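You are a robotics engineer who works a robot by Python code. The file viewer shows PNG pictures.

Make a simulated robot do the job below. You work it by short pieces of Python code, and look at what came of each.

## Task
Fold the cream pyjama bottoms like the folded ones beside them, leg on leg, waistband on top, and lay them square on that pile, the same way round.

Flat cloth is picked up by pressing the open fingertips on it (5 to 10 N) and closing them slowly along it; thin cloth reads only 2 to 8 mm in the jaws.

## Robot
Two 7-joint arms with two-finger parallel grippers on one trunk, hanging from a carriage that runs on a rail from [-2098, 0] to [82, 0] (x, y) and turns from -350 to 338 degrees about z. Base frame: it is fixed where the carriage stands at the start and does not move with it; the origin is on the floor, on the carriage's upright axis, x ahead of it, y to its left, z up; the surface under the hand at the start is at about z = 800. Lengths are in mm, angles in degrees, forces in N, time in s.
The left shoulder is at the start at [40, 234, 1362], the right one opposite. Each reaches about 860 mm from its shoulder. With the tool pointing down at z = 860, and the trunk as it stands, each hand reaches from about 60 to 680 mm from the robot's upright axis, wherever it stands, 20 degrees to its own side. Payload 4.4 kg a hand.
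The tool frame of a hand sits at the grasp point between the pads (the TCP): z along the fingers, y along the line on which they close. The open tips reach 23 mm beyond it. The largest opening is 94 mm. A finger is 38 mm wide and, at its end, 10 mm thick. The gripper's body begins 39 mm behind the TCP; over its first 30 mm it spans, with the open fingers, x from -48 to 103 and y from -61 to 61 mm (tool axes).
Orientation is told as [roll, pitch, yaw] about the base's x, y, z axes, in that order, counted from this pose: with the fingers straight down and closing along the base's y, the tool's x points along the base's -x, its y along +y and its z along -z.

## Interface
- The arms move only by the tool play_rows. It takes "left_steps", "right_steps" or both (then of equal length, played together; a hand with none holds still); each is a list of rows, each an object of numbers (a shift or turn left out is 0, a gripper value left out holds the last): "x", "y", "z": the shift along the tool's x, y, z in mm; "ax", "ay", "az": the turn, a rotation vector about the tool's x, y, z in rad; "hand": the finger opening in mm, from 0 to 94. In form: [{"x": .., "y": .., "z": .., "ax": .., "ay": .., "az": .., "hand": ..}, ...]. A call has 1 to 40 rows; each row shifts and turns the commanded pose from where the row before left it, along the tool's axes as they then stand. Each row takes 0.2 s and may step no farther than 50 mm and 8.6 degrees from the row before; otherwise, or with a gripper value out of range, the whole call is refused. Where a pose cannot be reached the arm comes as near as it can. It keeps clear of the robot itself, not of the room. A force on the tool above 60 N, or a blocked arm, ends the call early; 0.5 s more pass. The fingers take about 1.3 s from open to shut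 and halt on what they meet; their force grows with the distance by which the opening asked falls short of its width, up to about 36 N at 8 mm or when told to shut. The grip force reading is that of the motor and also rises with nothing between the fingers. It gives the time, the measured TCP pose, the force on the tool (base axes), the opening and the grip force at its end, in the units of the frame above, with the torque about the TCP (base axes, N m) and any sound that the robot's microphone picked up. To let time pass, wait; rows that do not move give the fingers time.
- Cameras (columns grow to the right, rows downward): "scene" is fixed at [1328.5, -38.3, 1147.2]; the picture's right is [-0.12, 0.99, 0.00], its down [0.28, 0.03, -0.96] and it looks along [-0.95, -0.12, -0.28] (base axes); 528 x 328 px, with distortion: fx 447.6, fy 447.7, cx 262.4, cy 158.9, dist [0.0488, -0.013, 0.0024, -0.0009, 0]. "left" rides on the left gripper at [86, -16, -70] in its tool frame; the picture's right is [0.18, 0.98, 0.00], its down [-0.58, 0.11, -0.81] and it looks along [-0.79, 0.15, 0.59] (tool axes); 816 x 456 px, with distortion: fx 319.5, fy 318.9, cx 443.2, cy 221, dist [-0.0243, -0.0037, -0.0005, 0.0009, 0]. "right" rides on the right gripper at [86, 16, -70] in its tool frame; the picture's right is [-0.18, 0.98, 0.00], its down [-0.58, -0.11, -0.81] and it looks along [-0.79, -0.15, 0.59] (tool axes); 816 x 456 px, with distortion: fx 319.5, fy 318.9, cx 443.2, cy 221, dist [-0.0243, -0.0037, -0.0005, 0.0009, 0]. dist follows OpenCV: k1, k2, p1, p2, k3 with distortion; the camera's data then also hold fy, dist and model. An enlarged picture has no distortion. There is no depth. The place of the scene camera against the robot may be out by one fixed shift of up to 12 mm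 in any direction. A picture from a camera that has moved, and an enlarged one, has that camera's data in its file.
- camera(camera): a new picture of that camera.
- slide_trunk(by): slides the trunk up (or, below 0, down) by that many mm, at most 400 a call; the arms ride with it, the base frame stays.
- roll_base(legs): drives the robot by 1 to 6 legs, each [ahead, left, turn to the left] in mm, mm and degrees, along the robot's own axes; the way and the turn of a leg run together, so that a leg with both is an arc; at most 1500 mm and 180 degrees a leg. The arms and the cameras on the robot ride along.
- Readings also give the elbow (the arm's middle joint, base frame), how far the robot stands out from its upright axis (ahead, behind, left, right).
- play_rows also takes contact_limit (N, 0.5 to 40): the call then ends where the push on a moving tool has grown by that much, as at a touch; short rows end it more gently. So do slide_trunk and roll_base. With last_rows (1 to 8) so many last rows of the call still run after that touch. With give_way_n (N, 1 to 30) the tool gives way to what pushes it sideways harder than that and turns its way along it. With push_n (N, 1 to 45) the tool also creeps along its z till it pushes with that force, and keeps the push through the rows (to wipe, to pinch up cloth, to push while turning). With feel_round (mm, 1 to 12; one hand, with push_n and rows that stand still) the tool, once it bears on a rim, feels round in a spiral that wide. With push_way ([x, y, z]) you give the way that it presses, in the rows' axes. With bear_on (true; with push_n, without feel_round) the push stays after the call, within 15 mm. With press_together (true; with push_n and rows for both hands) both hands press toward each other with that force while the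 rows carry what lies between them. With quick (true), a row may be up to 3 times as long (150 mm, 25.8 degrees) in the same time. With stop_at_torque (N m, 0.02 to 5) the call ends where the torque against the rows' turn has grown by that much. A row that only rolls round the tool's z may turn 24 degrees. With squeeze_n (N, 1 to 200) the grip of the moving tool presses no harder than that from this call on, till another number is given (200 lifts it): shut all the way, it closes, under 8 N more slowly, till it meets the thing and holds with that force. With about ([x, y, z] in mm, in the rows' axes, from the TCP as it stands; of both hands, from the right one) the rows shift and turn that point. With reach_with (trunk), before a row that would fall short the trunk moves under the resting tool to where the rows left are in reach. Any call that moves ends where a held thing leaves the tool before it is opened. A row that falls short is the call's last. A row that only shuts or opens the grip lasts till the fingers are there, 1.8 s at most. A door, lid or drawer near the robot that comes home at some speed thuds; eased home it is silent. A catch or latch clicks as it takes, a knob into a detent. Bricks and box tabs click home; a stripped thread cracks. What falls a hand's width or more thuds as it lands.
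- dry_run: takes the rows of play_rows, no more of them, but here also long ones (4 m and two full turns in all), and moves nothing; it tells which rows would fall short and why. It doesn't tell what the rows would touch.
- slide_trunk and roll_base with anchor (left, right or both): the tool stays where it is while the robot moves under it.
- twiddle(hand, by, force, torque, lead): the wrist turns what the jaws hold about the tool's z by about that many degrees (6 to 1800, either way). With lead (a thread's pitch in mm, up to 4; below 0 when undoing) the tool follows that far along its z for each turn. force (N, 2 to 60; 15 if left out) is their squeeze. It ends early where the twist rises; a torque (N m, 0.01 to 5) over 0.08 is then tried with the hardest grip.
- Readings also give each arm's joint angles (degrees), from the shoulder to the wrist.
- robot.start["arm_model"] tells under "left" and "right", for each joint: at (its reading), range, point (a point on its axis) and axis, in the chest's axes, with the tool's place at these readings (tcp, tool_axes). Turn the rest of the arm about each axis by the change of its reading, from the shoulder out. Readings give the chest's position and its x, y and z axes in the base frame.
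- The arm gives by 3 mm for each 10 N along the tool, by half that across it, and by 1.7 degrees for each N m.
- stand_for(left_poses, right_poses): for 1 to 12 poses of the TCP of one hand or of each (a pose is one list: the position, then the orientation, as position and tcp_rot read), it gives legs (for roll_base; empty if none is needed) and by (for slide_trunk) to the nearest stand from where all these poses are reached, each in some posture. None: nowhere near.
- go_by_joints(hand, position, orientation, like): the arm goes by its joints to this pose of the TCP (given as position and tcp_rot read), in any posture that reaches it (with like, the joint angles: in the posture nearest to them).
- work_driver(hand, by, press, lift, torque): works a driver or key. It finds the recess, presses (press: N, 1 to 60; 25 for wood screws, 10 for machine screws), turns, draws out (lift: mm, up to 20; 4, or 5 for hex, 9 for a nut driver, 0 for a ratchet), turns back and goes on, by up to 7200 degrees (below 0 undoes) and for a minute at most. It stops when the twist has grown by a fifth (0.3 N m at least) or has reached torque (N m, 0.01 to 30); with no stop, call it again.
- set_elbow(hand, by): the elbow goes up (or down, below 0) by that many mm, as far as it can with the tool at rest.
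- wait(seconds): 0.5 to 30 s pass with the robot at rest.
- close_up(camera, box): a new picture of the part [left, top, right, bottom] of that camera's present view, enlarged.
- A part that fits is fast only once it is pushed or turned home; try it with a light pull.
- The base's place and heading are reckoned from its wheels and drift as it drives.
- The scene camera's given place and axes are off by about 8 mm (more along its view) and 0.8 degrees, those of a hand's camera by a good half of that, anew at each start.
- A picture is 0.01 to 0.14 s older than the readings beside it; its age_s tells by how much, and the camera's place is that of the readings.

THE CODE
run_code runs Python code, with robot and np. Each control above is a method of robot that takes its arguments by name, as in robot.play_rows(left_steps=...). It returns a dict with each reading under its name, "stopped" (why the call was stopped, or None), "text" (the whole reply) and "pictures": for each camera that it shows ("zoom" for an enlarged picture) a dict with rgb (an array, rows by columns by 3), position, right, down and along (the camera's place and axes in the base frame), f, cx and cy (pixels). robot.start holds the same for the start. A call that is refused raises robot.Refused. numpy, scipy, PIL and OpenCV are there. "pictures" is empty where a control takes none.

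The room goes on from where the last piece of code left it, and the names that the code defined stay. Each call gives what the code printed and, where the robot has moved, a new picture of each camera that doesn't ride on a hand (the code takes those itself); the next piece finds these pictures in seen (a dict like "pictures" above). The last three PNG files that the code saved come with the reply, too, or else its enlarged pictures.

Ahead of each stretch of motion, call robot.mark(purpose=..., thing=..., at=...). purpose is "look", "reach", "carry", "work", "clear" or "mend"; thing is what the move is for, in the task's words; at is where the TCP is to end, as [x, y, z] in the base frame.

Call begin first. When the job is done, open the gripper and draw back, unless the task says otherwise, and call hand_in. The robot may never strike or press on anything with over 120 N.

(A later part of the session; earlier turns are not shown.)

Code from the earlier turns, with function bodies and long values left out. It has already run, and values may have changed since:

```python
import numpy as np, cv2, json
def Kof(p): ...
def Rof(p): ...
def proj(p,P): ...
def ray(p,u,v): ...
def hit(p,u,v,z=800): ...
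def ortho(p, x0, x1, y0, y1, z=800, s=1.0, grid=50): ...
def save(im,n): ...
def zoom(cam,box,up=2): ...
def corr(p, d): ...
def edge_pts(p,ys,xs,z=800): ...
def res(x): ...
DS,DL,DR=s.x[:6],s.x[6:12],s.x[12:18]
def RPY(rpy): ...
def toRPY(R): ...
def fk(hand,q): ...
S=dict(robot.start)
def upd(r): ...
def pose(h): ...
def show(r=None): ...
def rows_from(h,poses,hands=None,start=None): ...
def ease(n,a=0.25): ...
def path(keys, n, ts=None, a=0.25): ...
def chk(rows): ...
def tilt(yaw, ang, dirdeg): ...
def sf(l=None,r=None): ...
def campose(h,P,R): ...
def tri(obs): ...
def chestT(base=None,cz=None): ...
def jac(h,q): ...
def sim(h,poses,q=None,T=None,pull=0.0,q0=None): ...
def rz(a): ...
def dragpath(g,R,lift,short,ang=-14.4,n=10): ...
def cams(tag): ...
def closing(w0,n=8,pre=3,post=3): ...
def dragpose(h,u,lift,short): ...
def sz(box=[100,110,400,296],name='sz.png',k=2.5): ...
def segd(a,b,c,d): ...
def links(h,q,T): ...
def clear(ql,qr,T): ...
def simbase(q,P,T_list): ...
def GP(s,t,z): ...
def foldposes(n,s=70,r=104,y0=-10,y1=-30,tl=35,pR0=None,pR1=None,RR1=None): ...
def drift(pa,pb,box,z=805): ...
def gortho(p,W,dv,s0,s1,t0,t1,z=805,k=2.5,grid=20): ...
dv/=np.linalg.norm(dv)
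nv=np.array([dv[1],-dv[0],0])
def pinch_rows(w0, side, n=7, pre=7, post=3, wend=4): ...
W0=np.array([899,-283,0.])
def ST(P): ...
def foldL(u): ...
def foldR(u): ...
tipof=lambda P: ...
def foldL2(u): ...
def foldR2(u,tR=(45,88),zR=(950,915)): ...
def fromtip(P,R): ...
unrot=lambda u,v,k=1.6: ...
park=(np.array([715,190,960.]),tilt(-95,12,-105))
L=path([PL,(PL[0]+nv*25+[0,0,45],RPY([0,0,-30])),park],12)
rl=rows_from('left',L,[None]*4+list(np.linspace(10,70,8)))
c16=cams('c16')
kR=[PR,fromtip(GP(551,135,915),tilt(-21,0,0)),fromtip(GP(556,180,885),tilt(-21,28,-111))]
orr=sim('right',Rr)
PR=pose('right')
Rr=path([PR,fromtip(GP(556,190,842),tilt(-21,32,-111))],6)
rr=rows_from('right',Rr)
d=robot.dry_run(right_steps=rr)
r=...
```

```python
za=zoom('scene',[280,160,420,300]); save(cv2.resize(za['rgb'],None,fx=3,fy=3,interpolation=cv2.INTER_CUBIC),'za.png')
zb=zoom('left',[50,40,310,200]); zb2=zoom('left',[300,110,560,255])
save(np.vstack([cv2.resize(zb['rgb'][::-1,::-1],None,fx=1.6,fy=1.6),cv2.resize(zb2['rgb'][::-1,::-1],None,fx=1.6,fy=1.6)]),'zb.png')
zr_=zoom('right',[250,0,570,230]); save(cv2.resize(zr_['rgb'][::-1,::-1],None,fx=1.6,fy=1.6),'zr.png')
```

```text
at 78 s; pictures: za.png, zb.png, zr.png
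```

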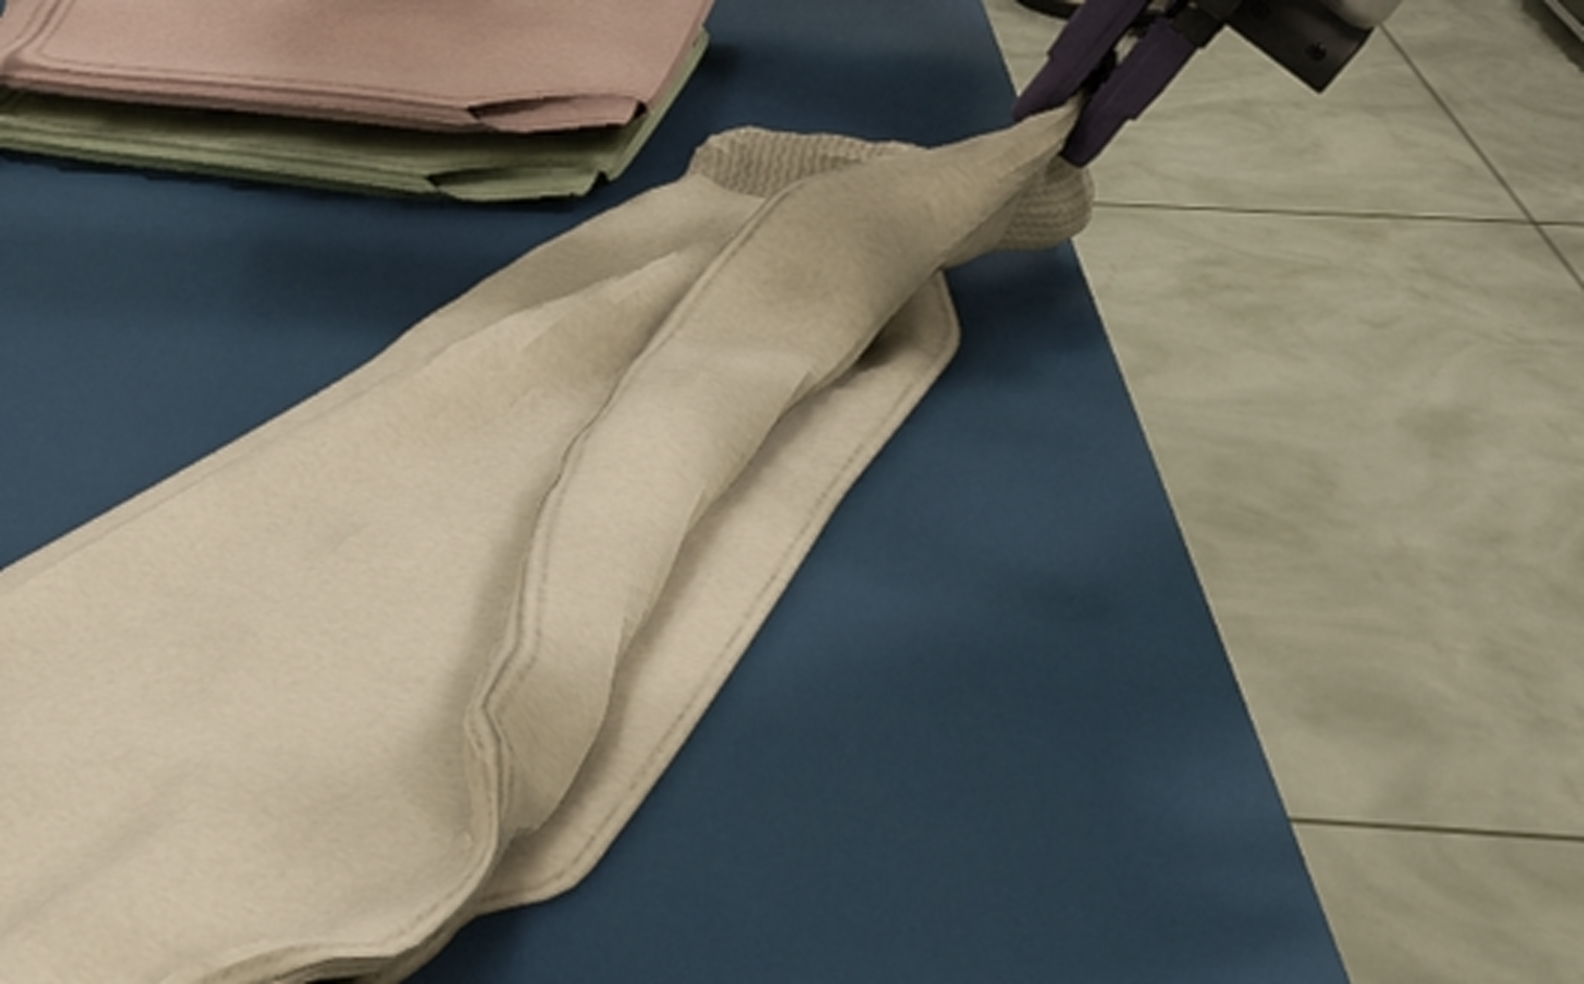

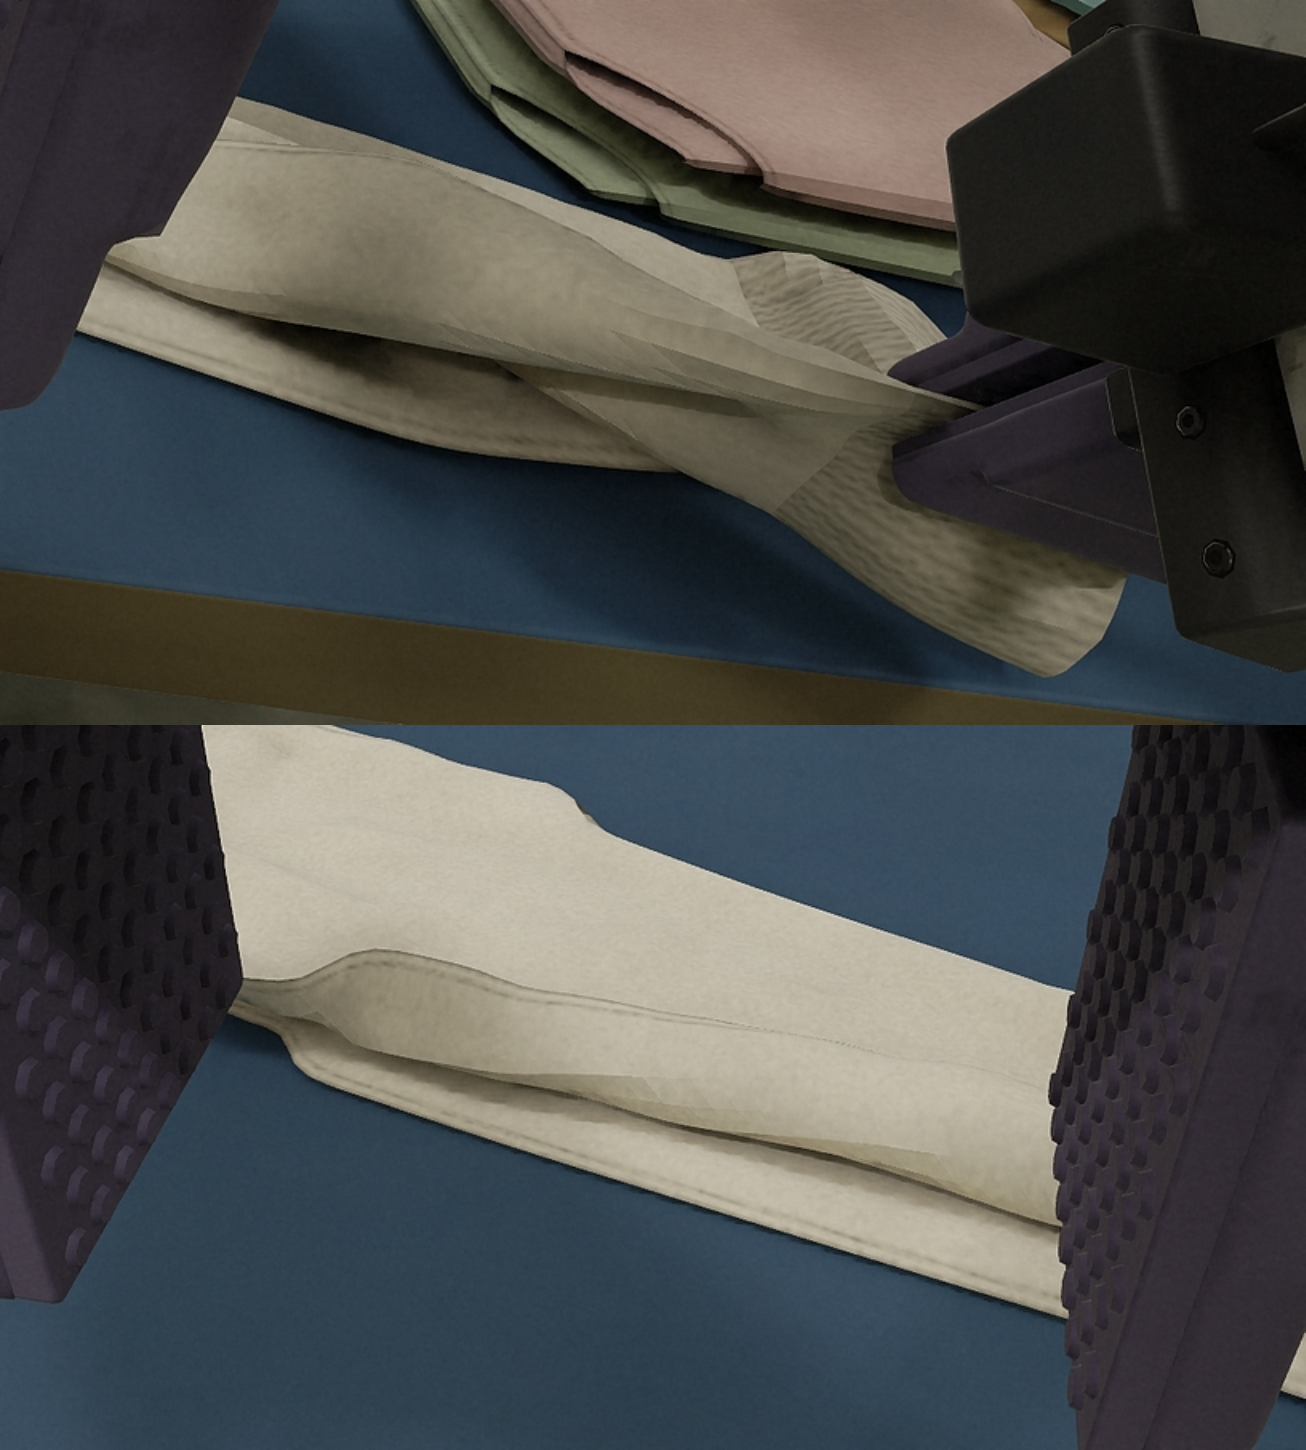

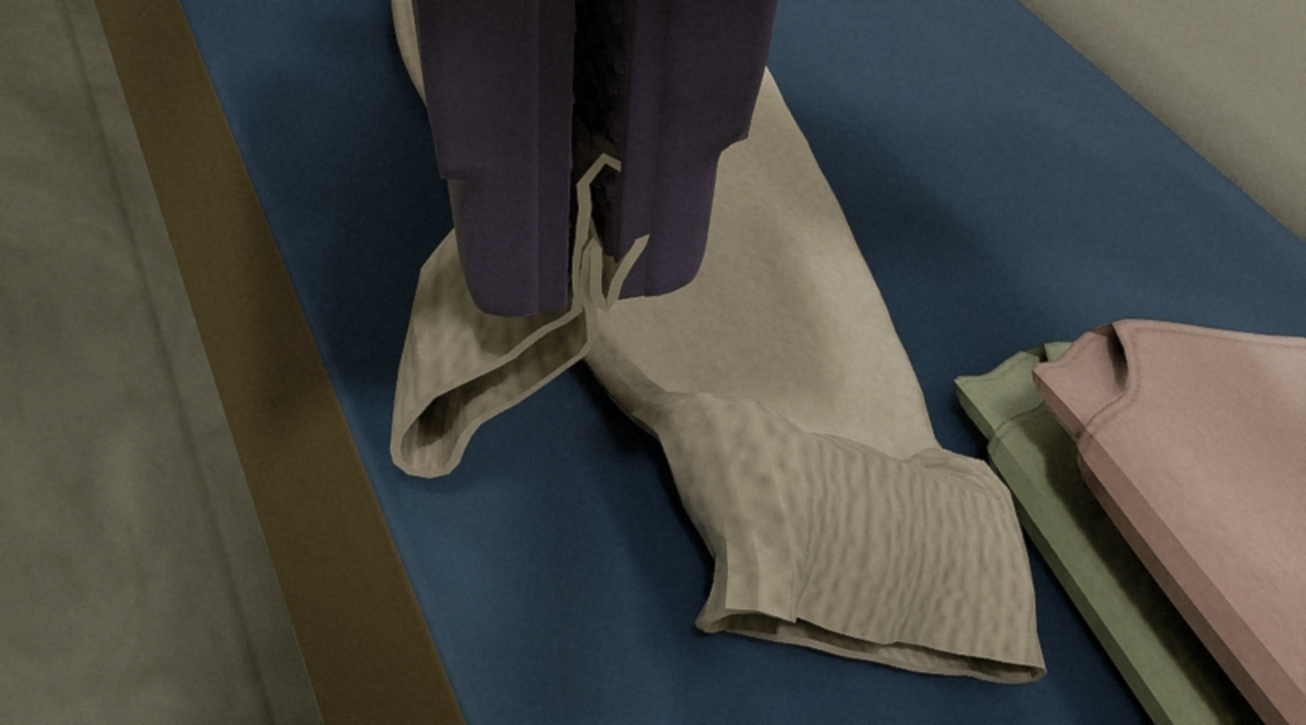

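```python
PR=pose('right'); tp=tipof(PR)
lowp=(PR[0]+[0,0,-8]-nv*4,PR[1])
pre=[(PR[0]+[0,0,-4]-nv*2,PR[1]),lowp,lowp,lowp,lowp]
above=fromtip(GP(478,100,900),tilt(-21,18,69))
Rr=pre+path([lowp,fromtip(GP(552,180,885),tilt(-21,22,-111)),above],10)
rr=rows_from('right',Rr,[None,12,22,32,40]+[40]*10); print(chk(rr)); orr=sim('right',Rr); print(orr[-1])
d=robot.dry_run(right_steps=rr); print(d['text'])
if d['text'].strip()=='every row is in reach':
    robot.mark(purpose='mend',thing='turned-back edge of the upper leg',at=GP(478,120,860).tolist())
    r=robot.play_rows(right_steps=rr); show(r)
    c18=cams('c18'); za=zoom('scene',[280,160,420,300]); save(cv2.resize(za['rgb'],None,fx=3,fy=3,interpolation=cv2.INTER_CUBIC),'za.png')
    zb=zoom('left',[50,40,310,200]); zb2=zoom('left',[300,110,560,255])
    save(np.vstack([cv2.resize(zb['rgb'][::-1,::-1],None,fx=1.6,fy=1.6),cv2.resize(zb2['rgb'][::-1,::-1],None,fx=1.6,fy=1.6)]),'zb.png')
```

```text
(np.float64(29.1), np.float64(6.1))
(array([ 80.53,  18.94, -94.31, 114.49,  73.4 , -69.84, 107.64]), array([ 411.39, -394.52, 1098.79]), np.float64(6.316867211598548e-05))
every row is in reach
stopped: None
left [714.9, 187.1, 959.5] [-1.9, -11.8, -94.8] F [1.2, 0.5, 1.1] w 70.4 gf 0.0 
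    q [72.1, 47.3, -68.5, 84.1, 87.3, -90.5, -50.0] elbow [470.0, 425.0, 1087.0]
right [484.6, -26.5, 921.6] [17.9, 0.0, -20.6] F [-1.8, -0.2, -2.8] w 39.8 gf 0.1 
    q [80.7, 18.9, -94.5, 114.4, 73.6, -69.6, 107.3] elbow [412.0, -394.0, 1100.0]
t 82.2 base [78.3, -1.1, -10.3] chest [79.2, -0.3, 1161.2] out [650.0, 90.0, 570.0, 390.0]
at 82 s; pictures: scene, c18_h.png, za.png, zb.png
```

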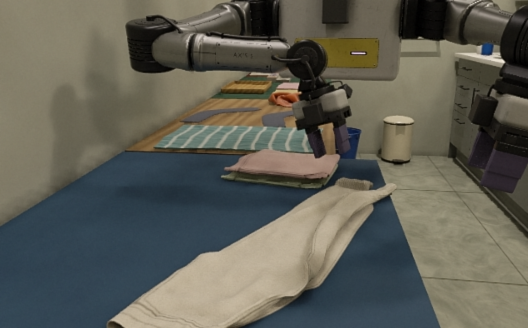

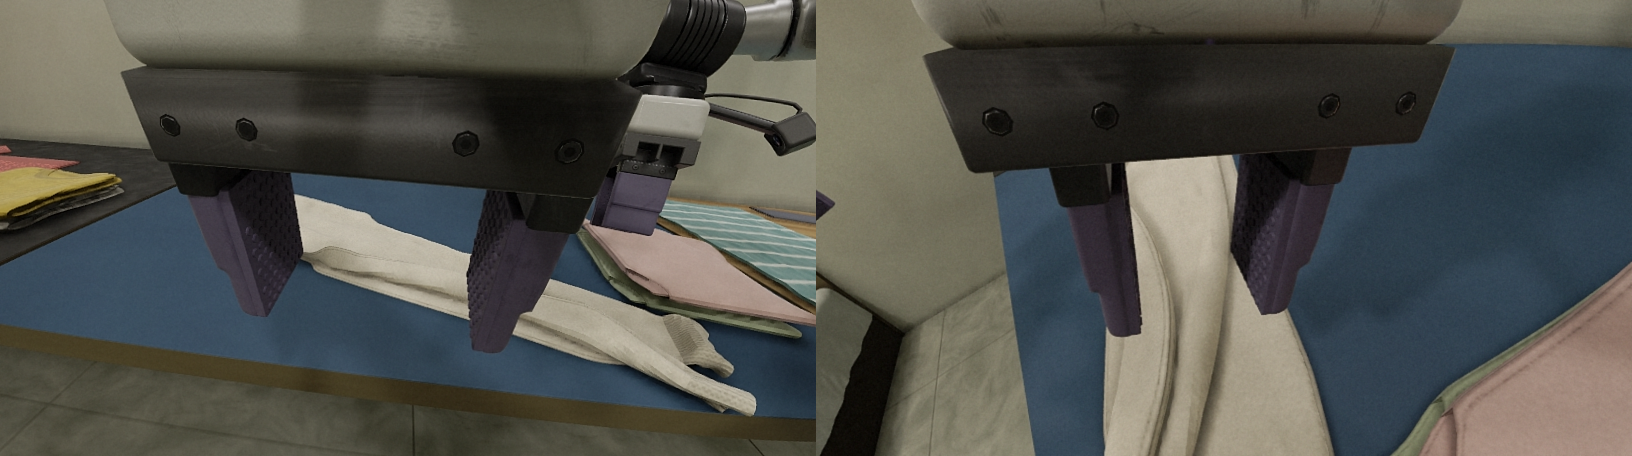

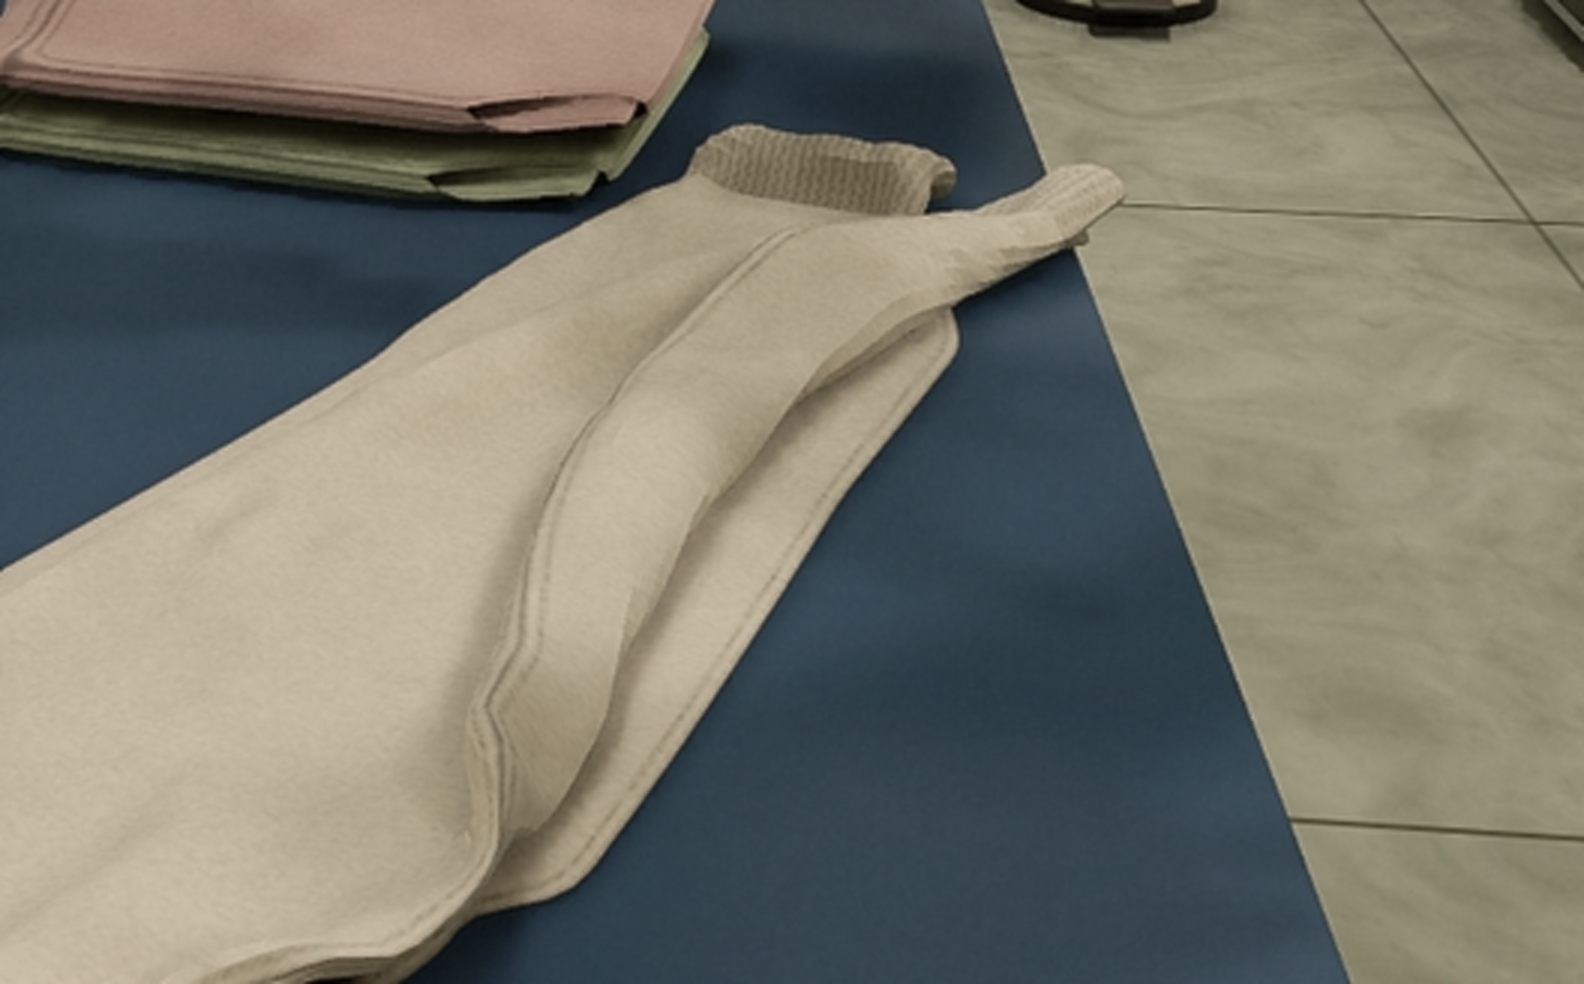

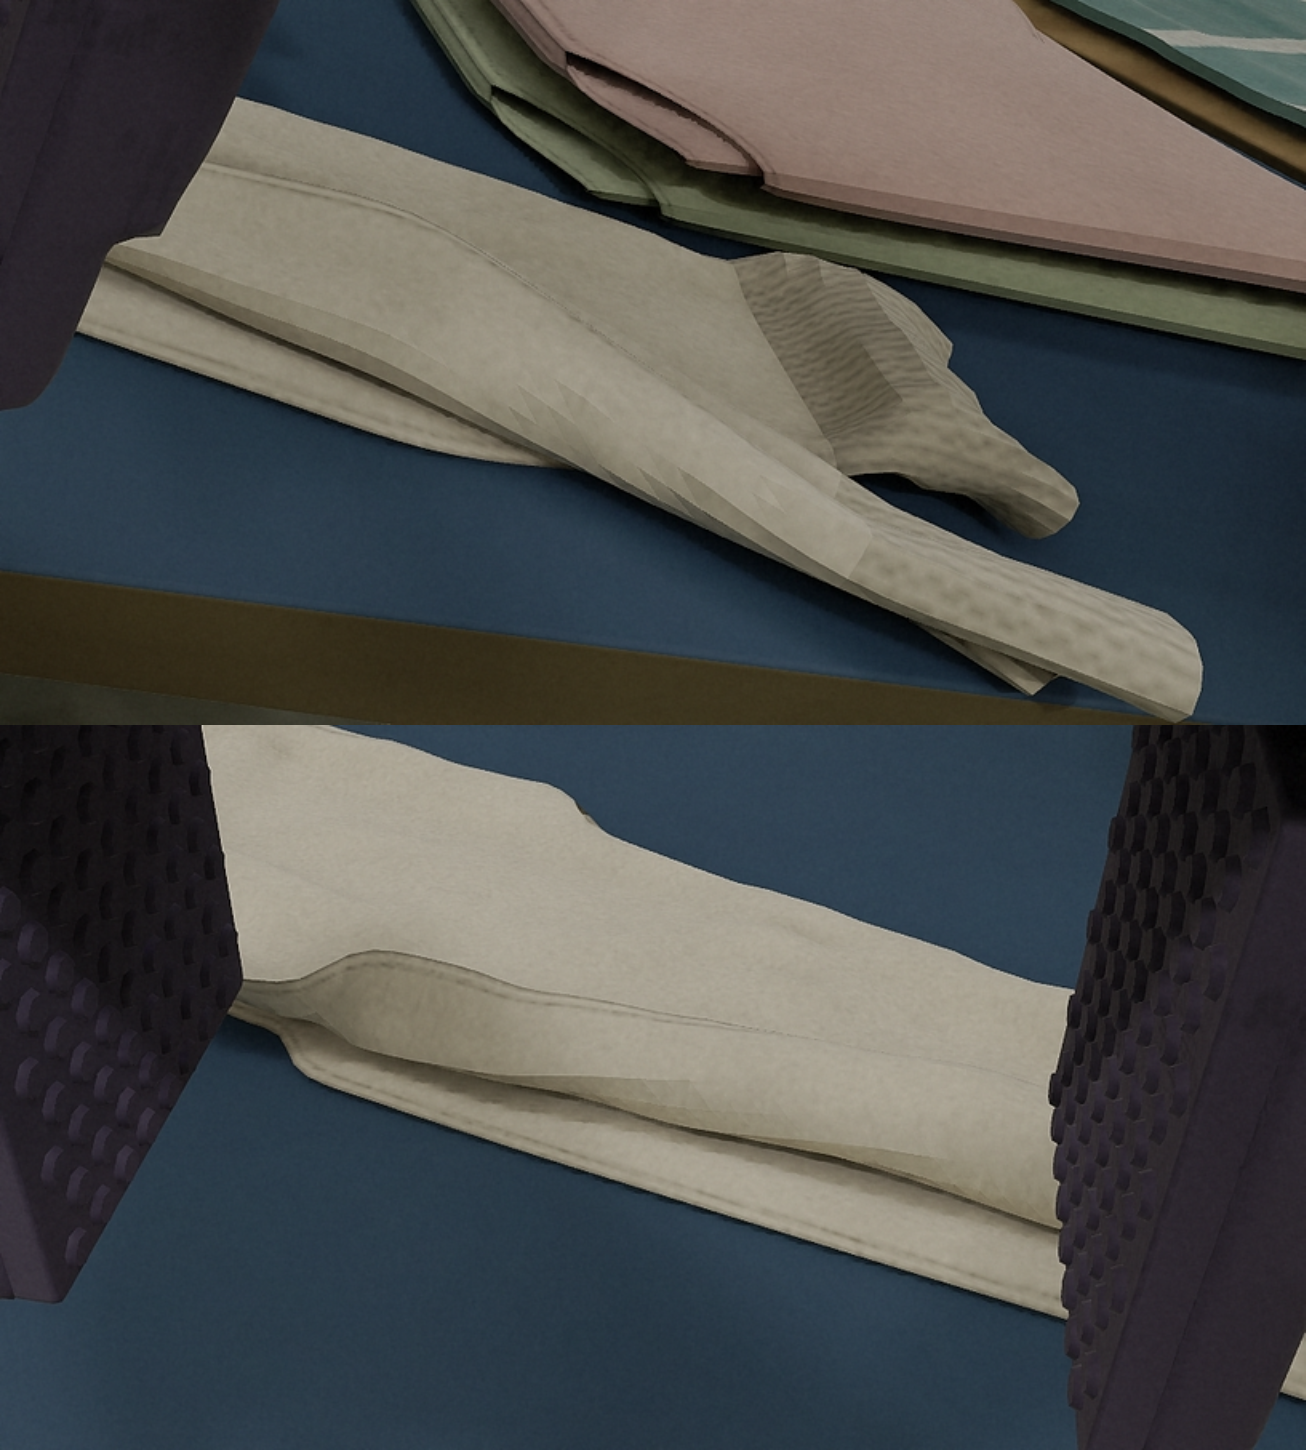

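```python
zr_=zoom('right',[330,0,600,290]); save(cv2.resize(zr_['rgb'][::-1,::-1],None,fx=2,fy=2),'zr.png'); print(zr_['rgb'].shape)
zaS=corr(za,DS); zbL=corr(zb,DL); zb2L=corr(zb2,DL)
def curve_tri(pa,ptsa,pb,ptsb,n=200):
    # for each point of a: best matching point on polyline b
    ptsb=np.array(ptsb,float); d=np.r_[0,np.cumsum(np.linalg.norm(np.diff(ptsb,axis=0),axis=1))]; t=np.linspace(0,d[-1],n)
    B=np.stack([np.interp(t,d,ptsb[:,0]),np.interp(t,d,ptsb[:,1])],1); out=[]
    for u in ptsa:
        rs=[tri([(pa,u),(pb,b)]) for b in B]; i=int(np.argmin([sum(e) for X,e in rs])); X,e=rs[i]
        out.append(X); print(np.round(ST(X)),round(X[2],1),e,i)
    return out
sc_edge=np.array([(487,705),(520,650),(527,580),(556,485),(590,425),(630,375),(700,303),(760,248),(795,227),(860,217),(960,212)])/3
H,Wd=zb['rgb'].shape[:2]
curve_tri(zbL,[unrot(*u) for u in [(210,164),(300,182),(400,207),(500,268),(600,330)]],zaS,sc_edge)
curve_tri(zb2L,[unrot(u[0],u[1]-725) for u in [(380,950),(530,988),(700,1018),(850,1045),(1040,1085)]],zaS,sc_edge);
```

```text
(453, 816, 3)
[435. 128.] 822.1 [0.0, 0.0] 126
[453. 132.] 826.5 [0.0, 0.0] 140
[472. 139.] 830.6 [0.3, 0.3] 155
[500. 124.] 814.3 [0.0, 0.0] 148
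[529. 109.] 796.6 [0.0, 0.0] 141
[194. 168.] 830.0 [1.5, 1.5] 0
[231. 159.] 824.6 [0.2, 0.2] 18
[270. 146.] 822.1 [0.1, 0.1] 40
[306. 136.] 821.4 [0.0, 0.0] 59
[350. 129.] 821.3 [0.1, 0.1] 82
at 82 s; pictures: zr.png
```

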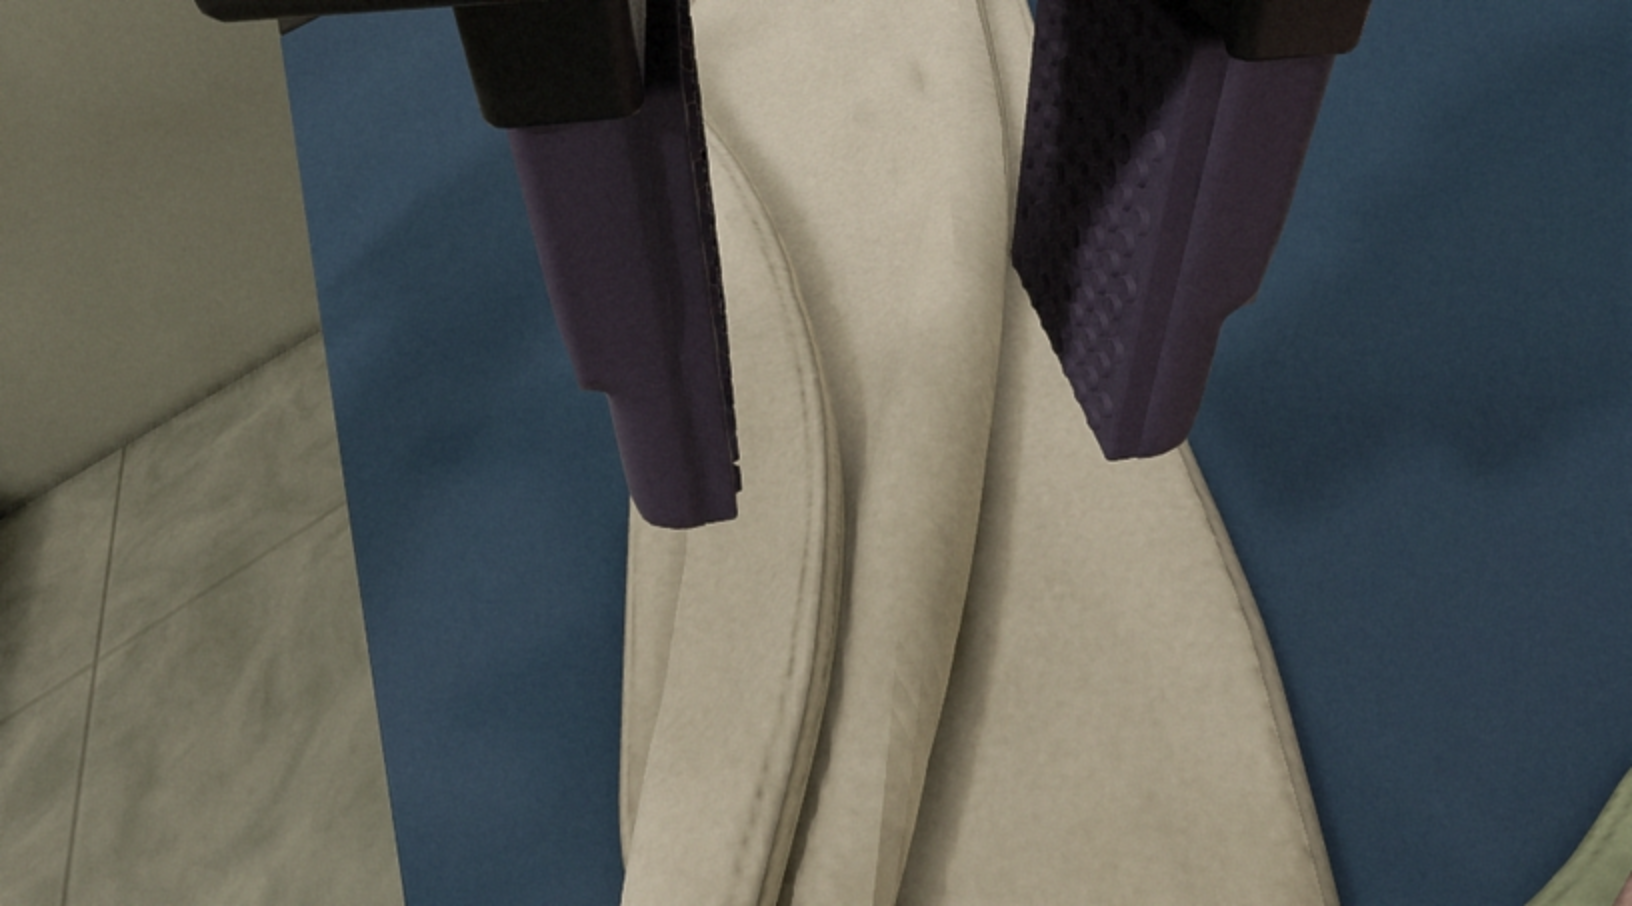

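```python
zrR=corr(zr_,DR); Hr,Wr=zr_['rgb'].shape[:2]
unr=lambda u,v:(Wr-1-u/2,Hr-1-v/2)
r_edge=[unr(*u) for u in [(720,135),(785,265),(825,380),(843,500),(835,620),(810,750),(780,890)]]
E=curve_tri(zbL,[unrot(*u) for u in [(210,164),(300,180),(400,205),(450,232),(500,266)]],zrR,r_edge)
print('scene-right'); curve_tri(zaS,sc_edge[4:9],zrR,r_edge)
for nm,pts,zz in (('mid boundary',[(1008,200),(995,400),(965,600),(905,880)],812),('C fold',[(688,530),(645,770),(622,890)],820),('A outer',[(628,520),(620,800)],803),('A inner',[(1190,450),(1270,640),(1335,880)],803),('edge',[(825,380),(843,500),(835,620),(810,750),(780,890)],824)):
    print(nm,[ST(hit(zrR,*unr(*u),zz)).round() for u in pts])
```

```text
[435. 127.] 821.2 [0.0, 0.0] 101
[454. 129.] 825.3 [0.1, 0.1] 120
[474. 134.] 828.8 [0.0, 0.0] 145
[483. 138.] 827.8 [0.1, 0.1] 162
[493. 143.] 825.7 [0.1, 0.1] 182
scene-right
[341. 132.] 823.5 [0.0, 0.0] 30
[380. 127.] 820.3 [0.1, 0.1] 56
[433. 126.] 820.2 [0.1, 0.1] 100
[465. 132.] 825.9 [0.0, 0.0] 134
[480. 137.] 827.7 [0.1, 0.1] 156
mid boundary [array([346.,  65.]), array([413.,  88.]), array([458., 108.]), array([501., 130.])]
C fold [array([425., 162.]), array([473., 172.]), array([492., 176.])]
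A outer [array([402., 185.]), array([468., 185.])]
A inner [array([437.,  52.]), array([480.,  57.]), array([517.,  65.])]
edge [array([400., 124.]), array([435., 125.]), array([460., 131.]), array([482., 139.]), array([501., 147.])]
at 82 s; pictures: none, as the robot has not moved
```

```python
def fromQ(Q,R,w,side=-1): # Q: end of the inner face of the finger at side*y
    return (np.asarray(Q,float)-23*R[:,2]-side*w/2*R[:,1],R)
Rk=tilt(-34,42,56); e56=np.array([np.cos(np.radians(56)),np.sin(np.radians(56)),0])
Q0=GP(459,113,817); Q1=Q0+e56*37+[0,0,0.5]
PR=pose('right')
Rr=path([PR,fromQ(Q0-e56*6+[0,0,28],Rk,32),fromQ(Q0,Rk,32)],8)+path([fromQ(Q0,Rk,32),fromQ(Q1,Rk,32)],6)
orr=sim('right',Rr); print(orr[7],orr[-1])
rr=rows_from('right',Rr,[36,32]+[32]*12); print(chk(rr)); d=robot.dry_run(right_steps=rr); print(d['text'])
if d['text'].strip()=='every row is in reach' and min(e[1] for q,e,_ in orr)>-500 and min(e[2] for q,e,_ in orr)>890:
    r=robot.play_rows(right_steps=rr); show(r)
    c19=cams('c19'); za=zoom('scene',[280,160,420,260]); save(cv2.resize(za['rgb'],None,fx=2.6,fy=2.6,interpolation=cv2.INTER_CUBIC),'za.png')
    zr_=zoom('right',[300,20,600,200]); save(cv2.resize(zr_['rgb'][::-1,::-1],None,fx=1.6,fy=1.6),'zr.png')
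```

```text
(array([ 62.9 ,  24.49, -93.13, 112.97,  41.06, -49.04, 121.62]), array([ 360.59, -420.6 ,  998.58]), np.float64(8.860713923999992e-05)) (array([ 63.68,  19.04, -92.79, 107.15,  42.62, -48.89, 121.01]), array([ 378.33, -389.17,  998.4 ]), np.float64(0.017991159198379163))
(np.float64(19.8), np.float64(5.0))
every row is in reach
stopped: None
left [715.2, 187.3, 959.9] [-1.8, -11.8, -94.9] F [0.2, -0.3, 1.3] w 70.4 gf 0.1 
    q [72.1, 47.3, -68.5, 84.1, 87.3, -90.6, -50.0] elbow [470.0, 425.0, 1087.0]
right [529.8, 13.2, 845.5] [41.8, -0.1, -34.1] F [-3.6, 0.0, -0.5] w 31.6 gf 0.2 
    q [63.7, 19.0, -92.7, 107.1, 42.8, -49.1, 120.9] elbow [379.0, -389.0, 999.0]
t 85.4 base [78.3, -1.2, -10.3] chest [79.5, -0.1, 1161.0] out [650.0, 90.0, 570.0, 380.0]
at 85 s; pictures: scene, c19_h.png, za.png, zr.png
```

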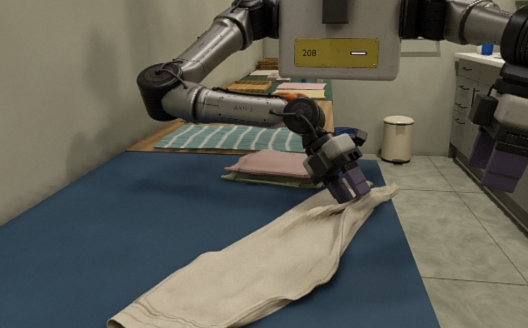

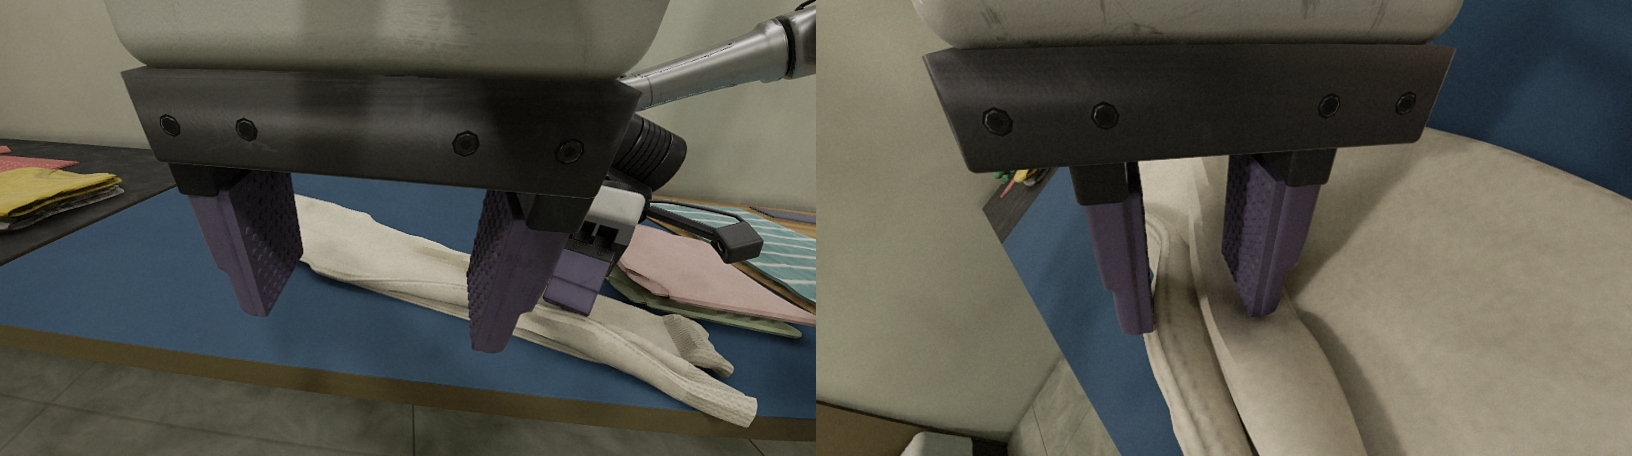

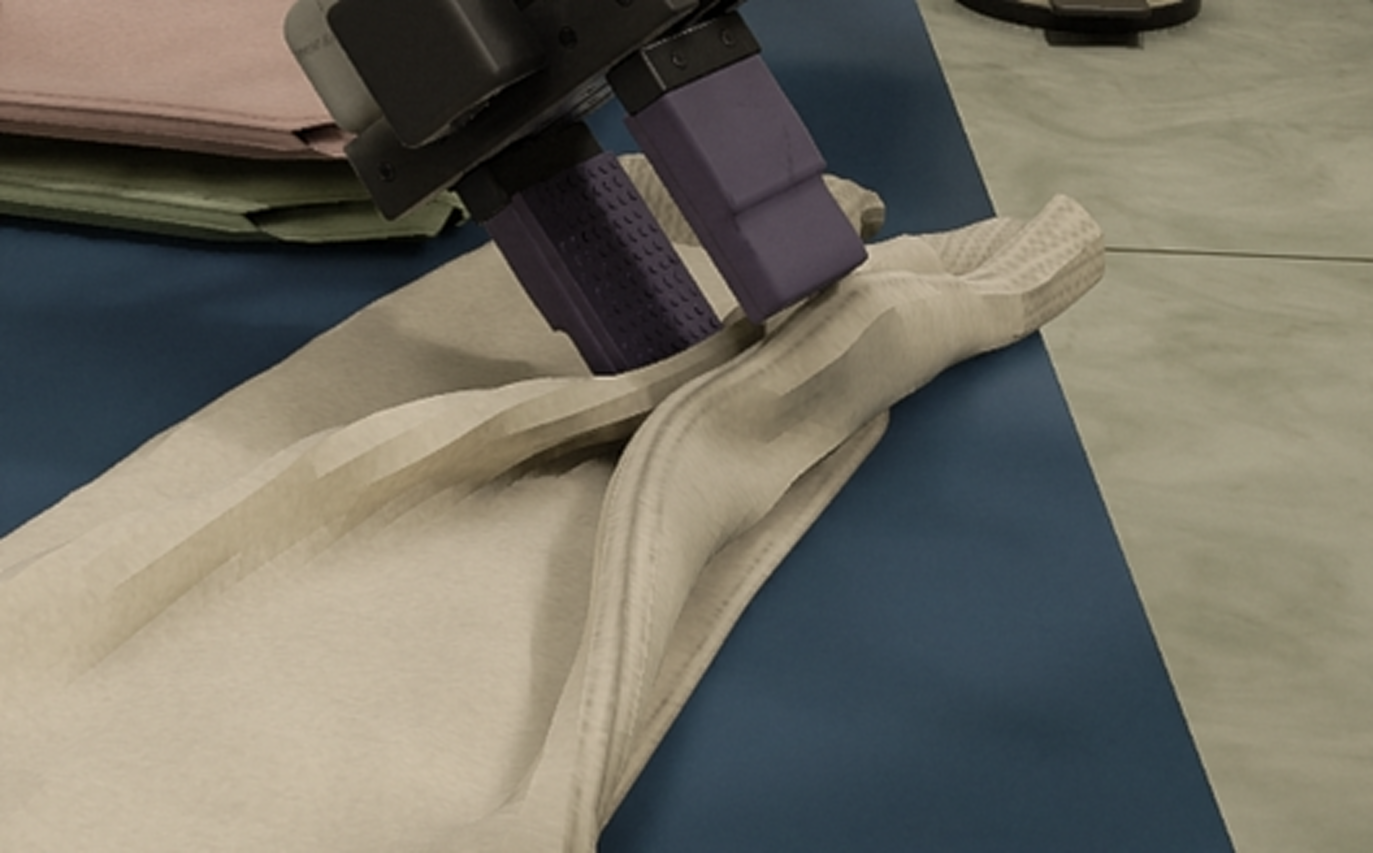

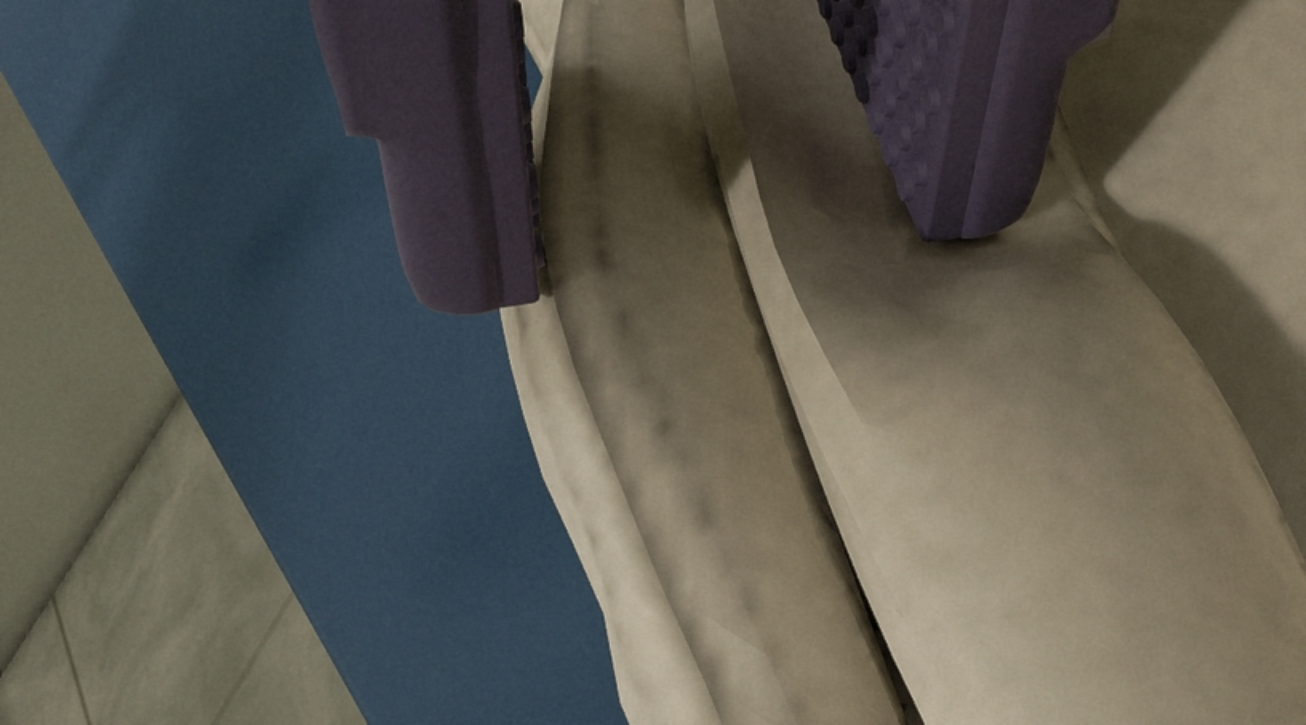

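```python
zaS=corr(za,DS); zrR=corr(zr_,DR); H,Wd=zr_['rgb'].shape[:2]
sc_top=np.array([(585,800),(598,650),(615,490),(665,405),(720,368),(770,335),(830,290),(880,272),(960,280)])/2.6
print('top'); curve_tri(zrR,[unrot(*u) for u in [(562,10),(545,150),(553,290),(600,440),(660,600),(715,715)]],zaS,sc_top)
sc_mid=np.array([(330,470),(450,440),(520,405),(620,385),(700,345),(745,320)])/2.6
print('mid ridge'); curve_tri(zrR,[unrot(*u) for u in [(700,20),(735,170),(800,340)]],zaS,sc_mid)
print('finger tips',ST(tipof(pose('right'))+16*Rk[:,1]),(tipof(pose('right'))+16*Rk[:,1])[2],ST(tipof(pose('right'))-16*Rk[:,1]))
zb=zoom('left',[50,40,310,200]); save(cv2.resize(zb['rgb'][::-1,::-1],None,fx=1.6,fy=1.6),'zb.png')
```

```text
top
[422. 165.] 833.3 [0.1, 0.1] 132
[444. 172.] 837.3 [0.1, 0.1] 153
[460. 176.] 838.5 [0.2, 0.2] 166
[474. 178.] 836.6 [0.1, 0.1] 174
[486. 180.] 833.7 [0.2, 0.2] 180
[493. 182.] 831.0 [0.1, 0.1] 184
mid ridge
[437. 154.] 829.6 [0.0, 0.0] 179
[456. 158.] 829.0 [1.4, 1.4] 199
[470. 159.] 824.3 [5.8, 5.8] 199
finger tips [444.02 172.35] 839.0601678238014 [449.46 149.2 ]
at 85 s; pictures: zb.png
```

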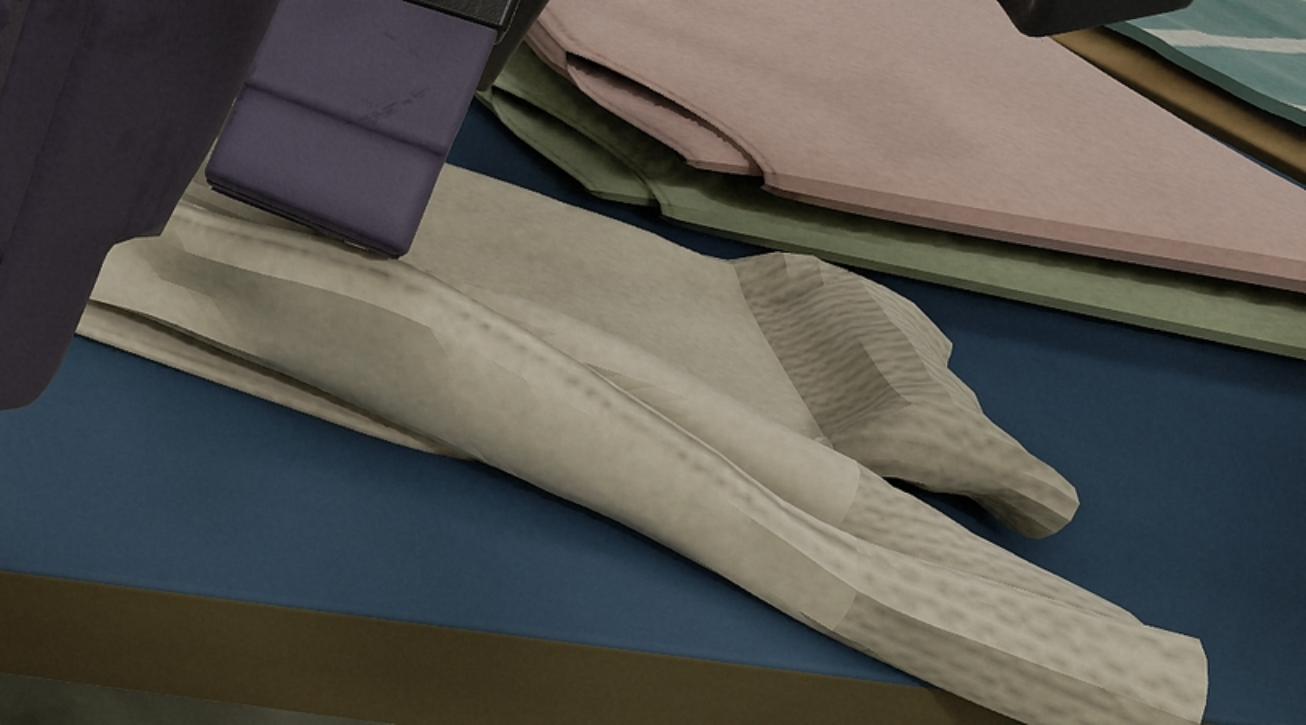

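```python
PR=pose('right'); tp=tipof(PR)
Rg=tilt(-33,10,57)
Rr=path([PR,fromtip(tp+[0,0,15],tilt(-34,33,56)),fromtip(GP(459,177,850),Rg)],7)
rr=rows_from('right',Rr,[32,32,30,28,26,26,26]); print(chk(rr))
r=robot.play_rows(right_steps=rr); show(r)
c19=cams('c19'); za=zoom('scene',[280,160,420,260]); save(cv2.resize(za['rgb'],None,fx=2.6,fy=2.6,interpolation=cv2.INTER_CUBIC),'za.png')
zr_=zoom('right',[300,0,600,200]); save(cv2.resize(zr_['rgb'][::-1,::-1],None,fx=1.6,fy=1.6),'zr.png')
```

```text
(np.float64(10.3), np.float64(5.5))
stopped: None
left [715.1, 187.2, 959.8] [-1.8, -11.8, -94.9] F [2.0, -0.9, 2.3] w 70.4 gf 0.1 
    q [72.1, 47.3, -68.5, 84.1, 87.4, -90.6, -50.0] elbow [470.0, 425.0, 1087.0]
right [530.5, 41.8, 873.0] [10.1, 0.0, -32.9] F [-1.0, 1.3, -0.2] w 25.8 gf 0.0 
    q [76.5, 3.5, -95.5, 94.0, 71.8, -75.6, 114.8] elbow [435.0, -297.0, 1070.0]
t 87.3 base [78.3, -1.1, -10.3] chest [79.4, -0.2, 1160.5] out [650.0, 90.0, 570.0, 300.0]
at 87 s; pictures: scene, c19_h.png, za.png, zr.png
```

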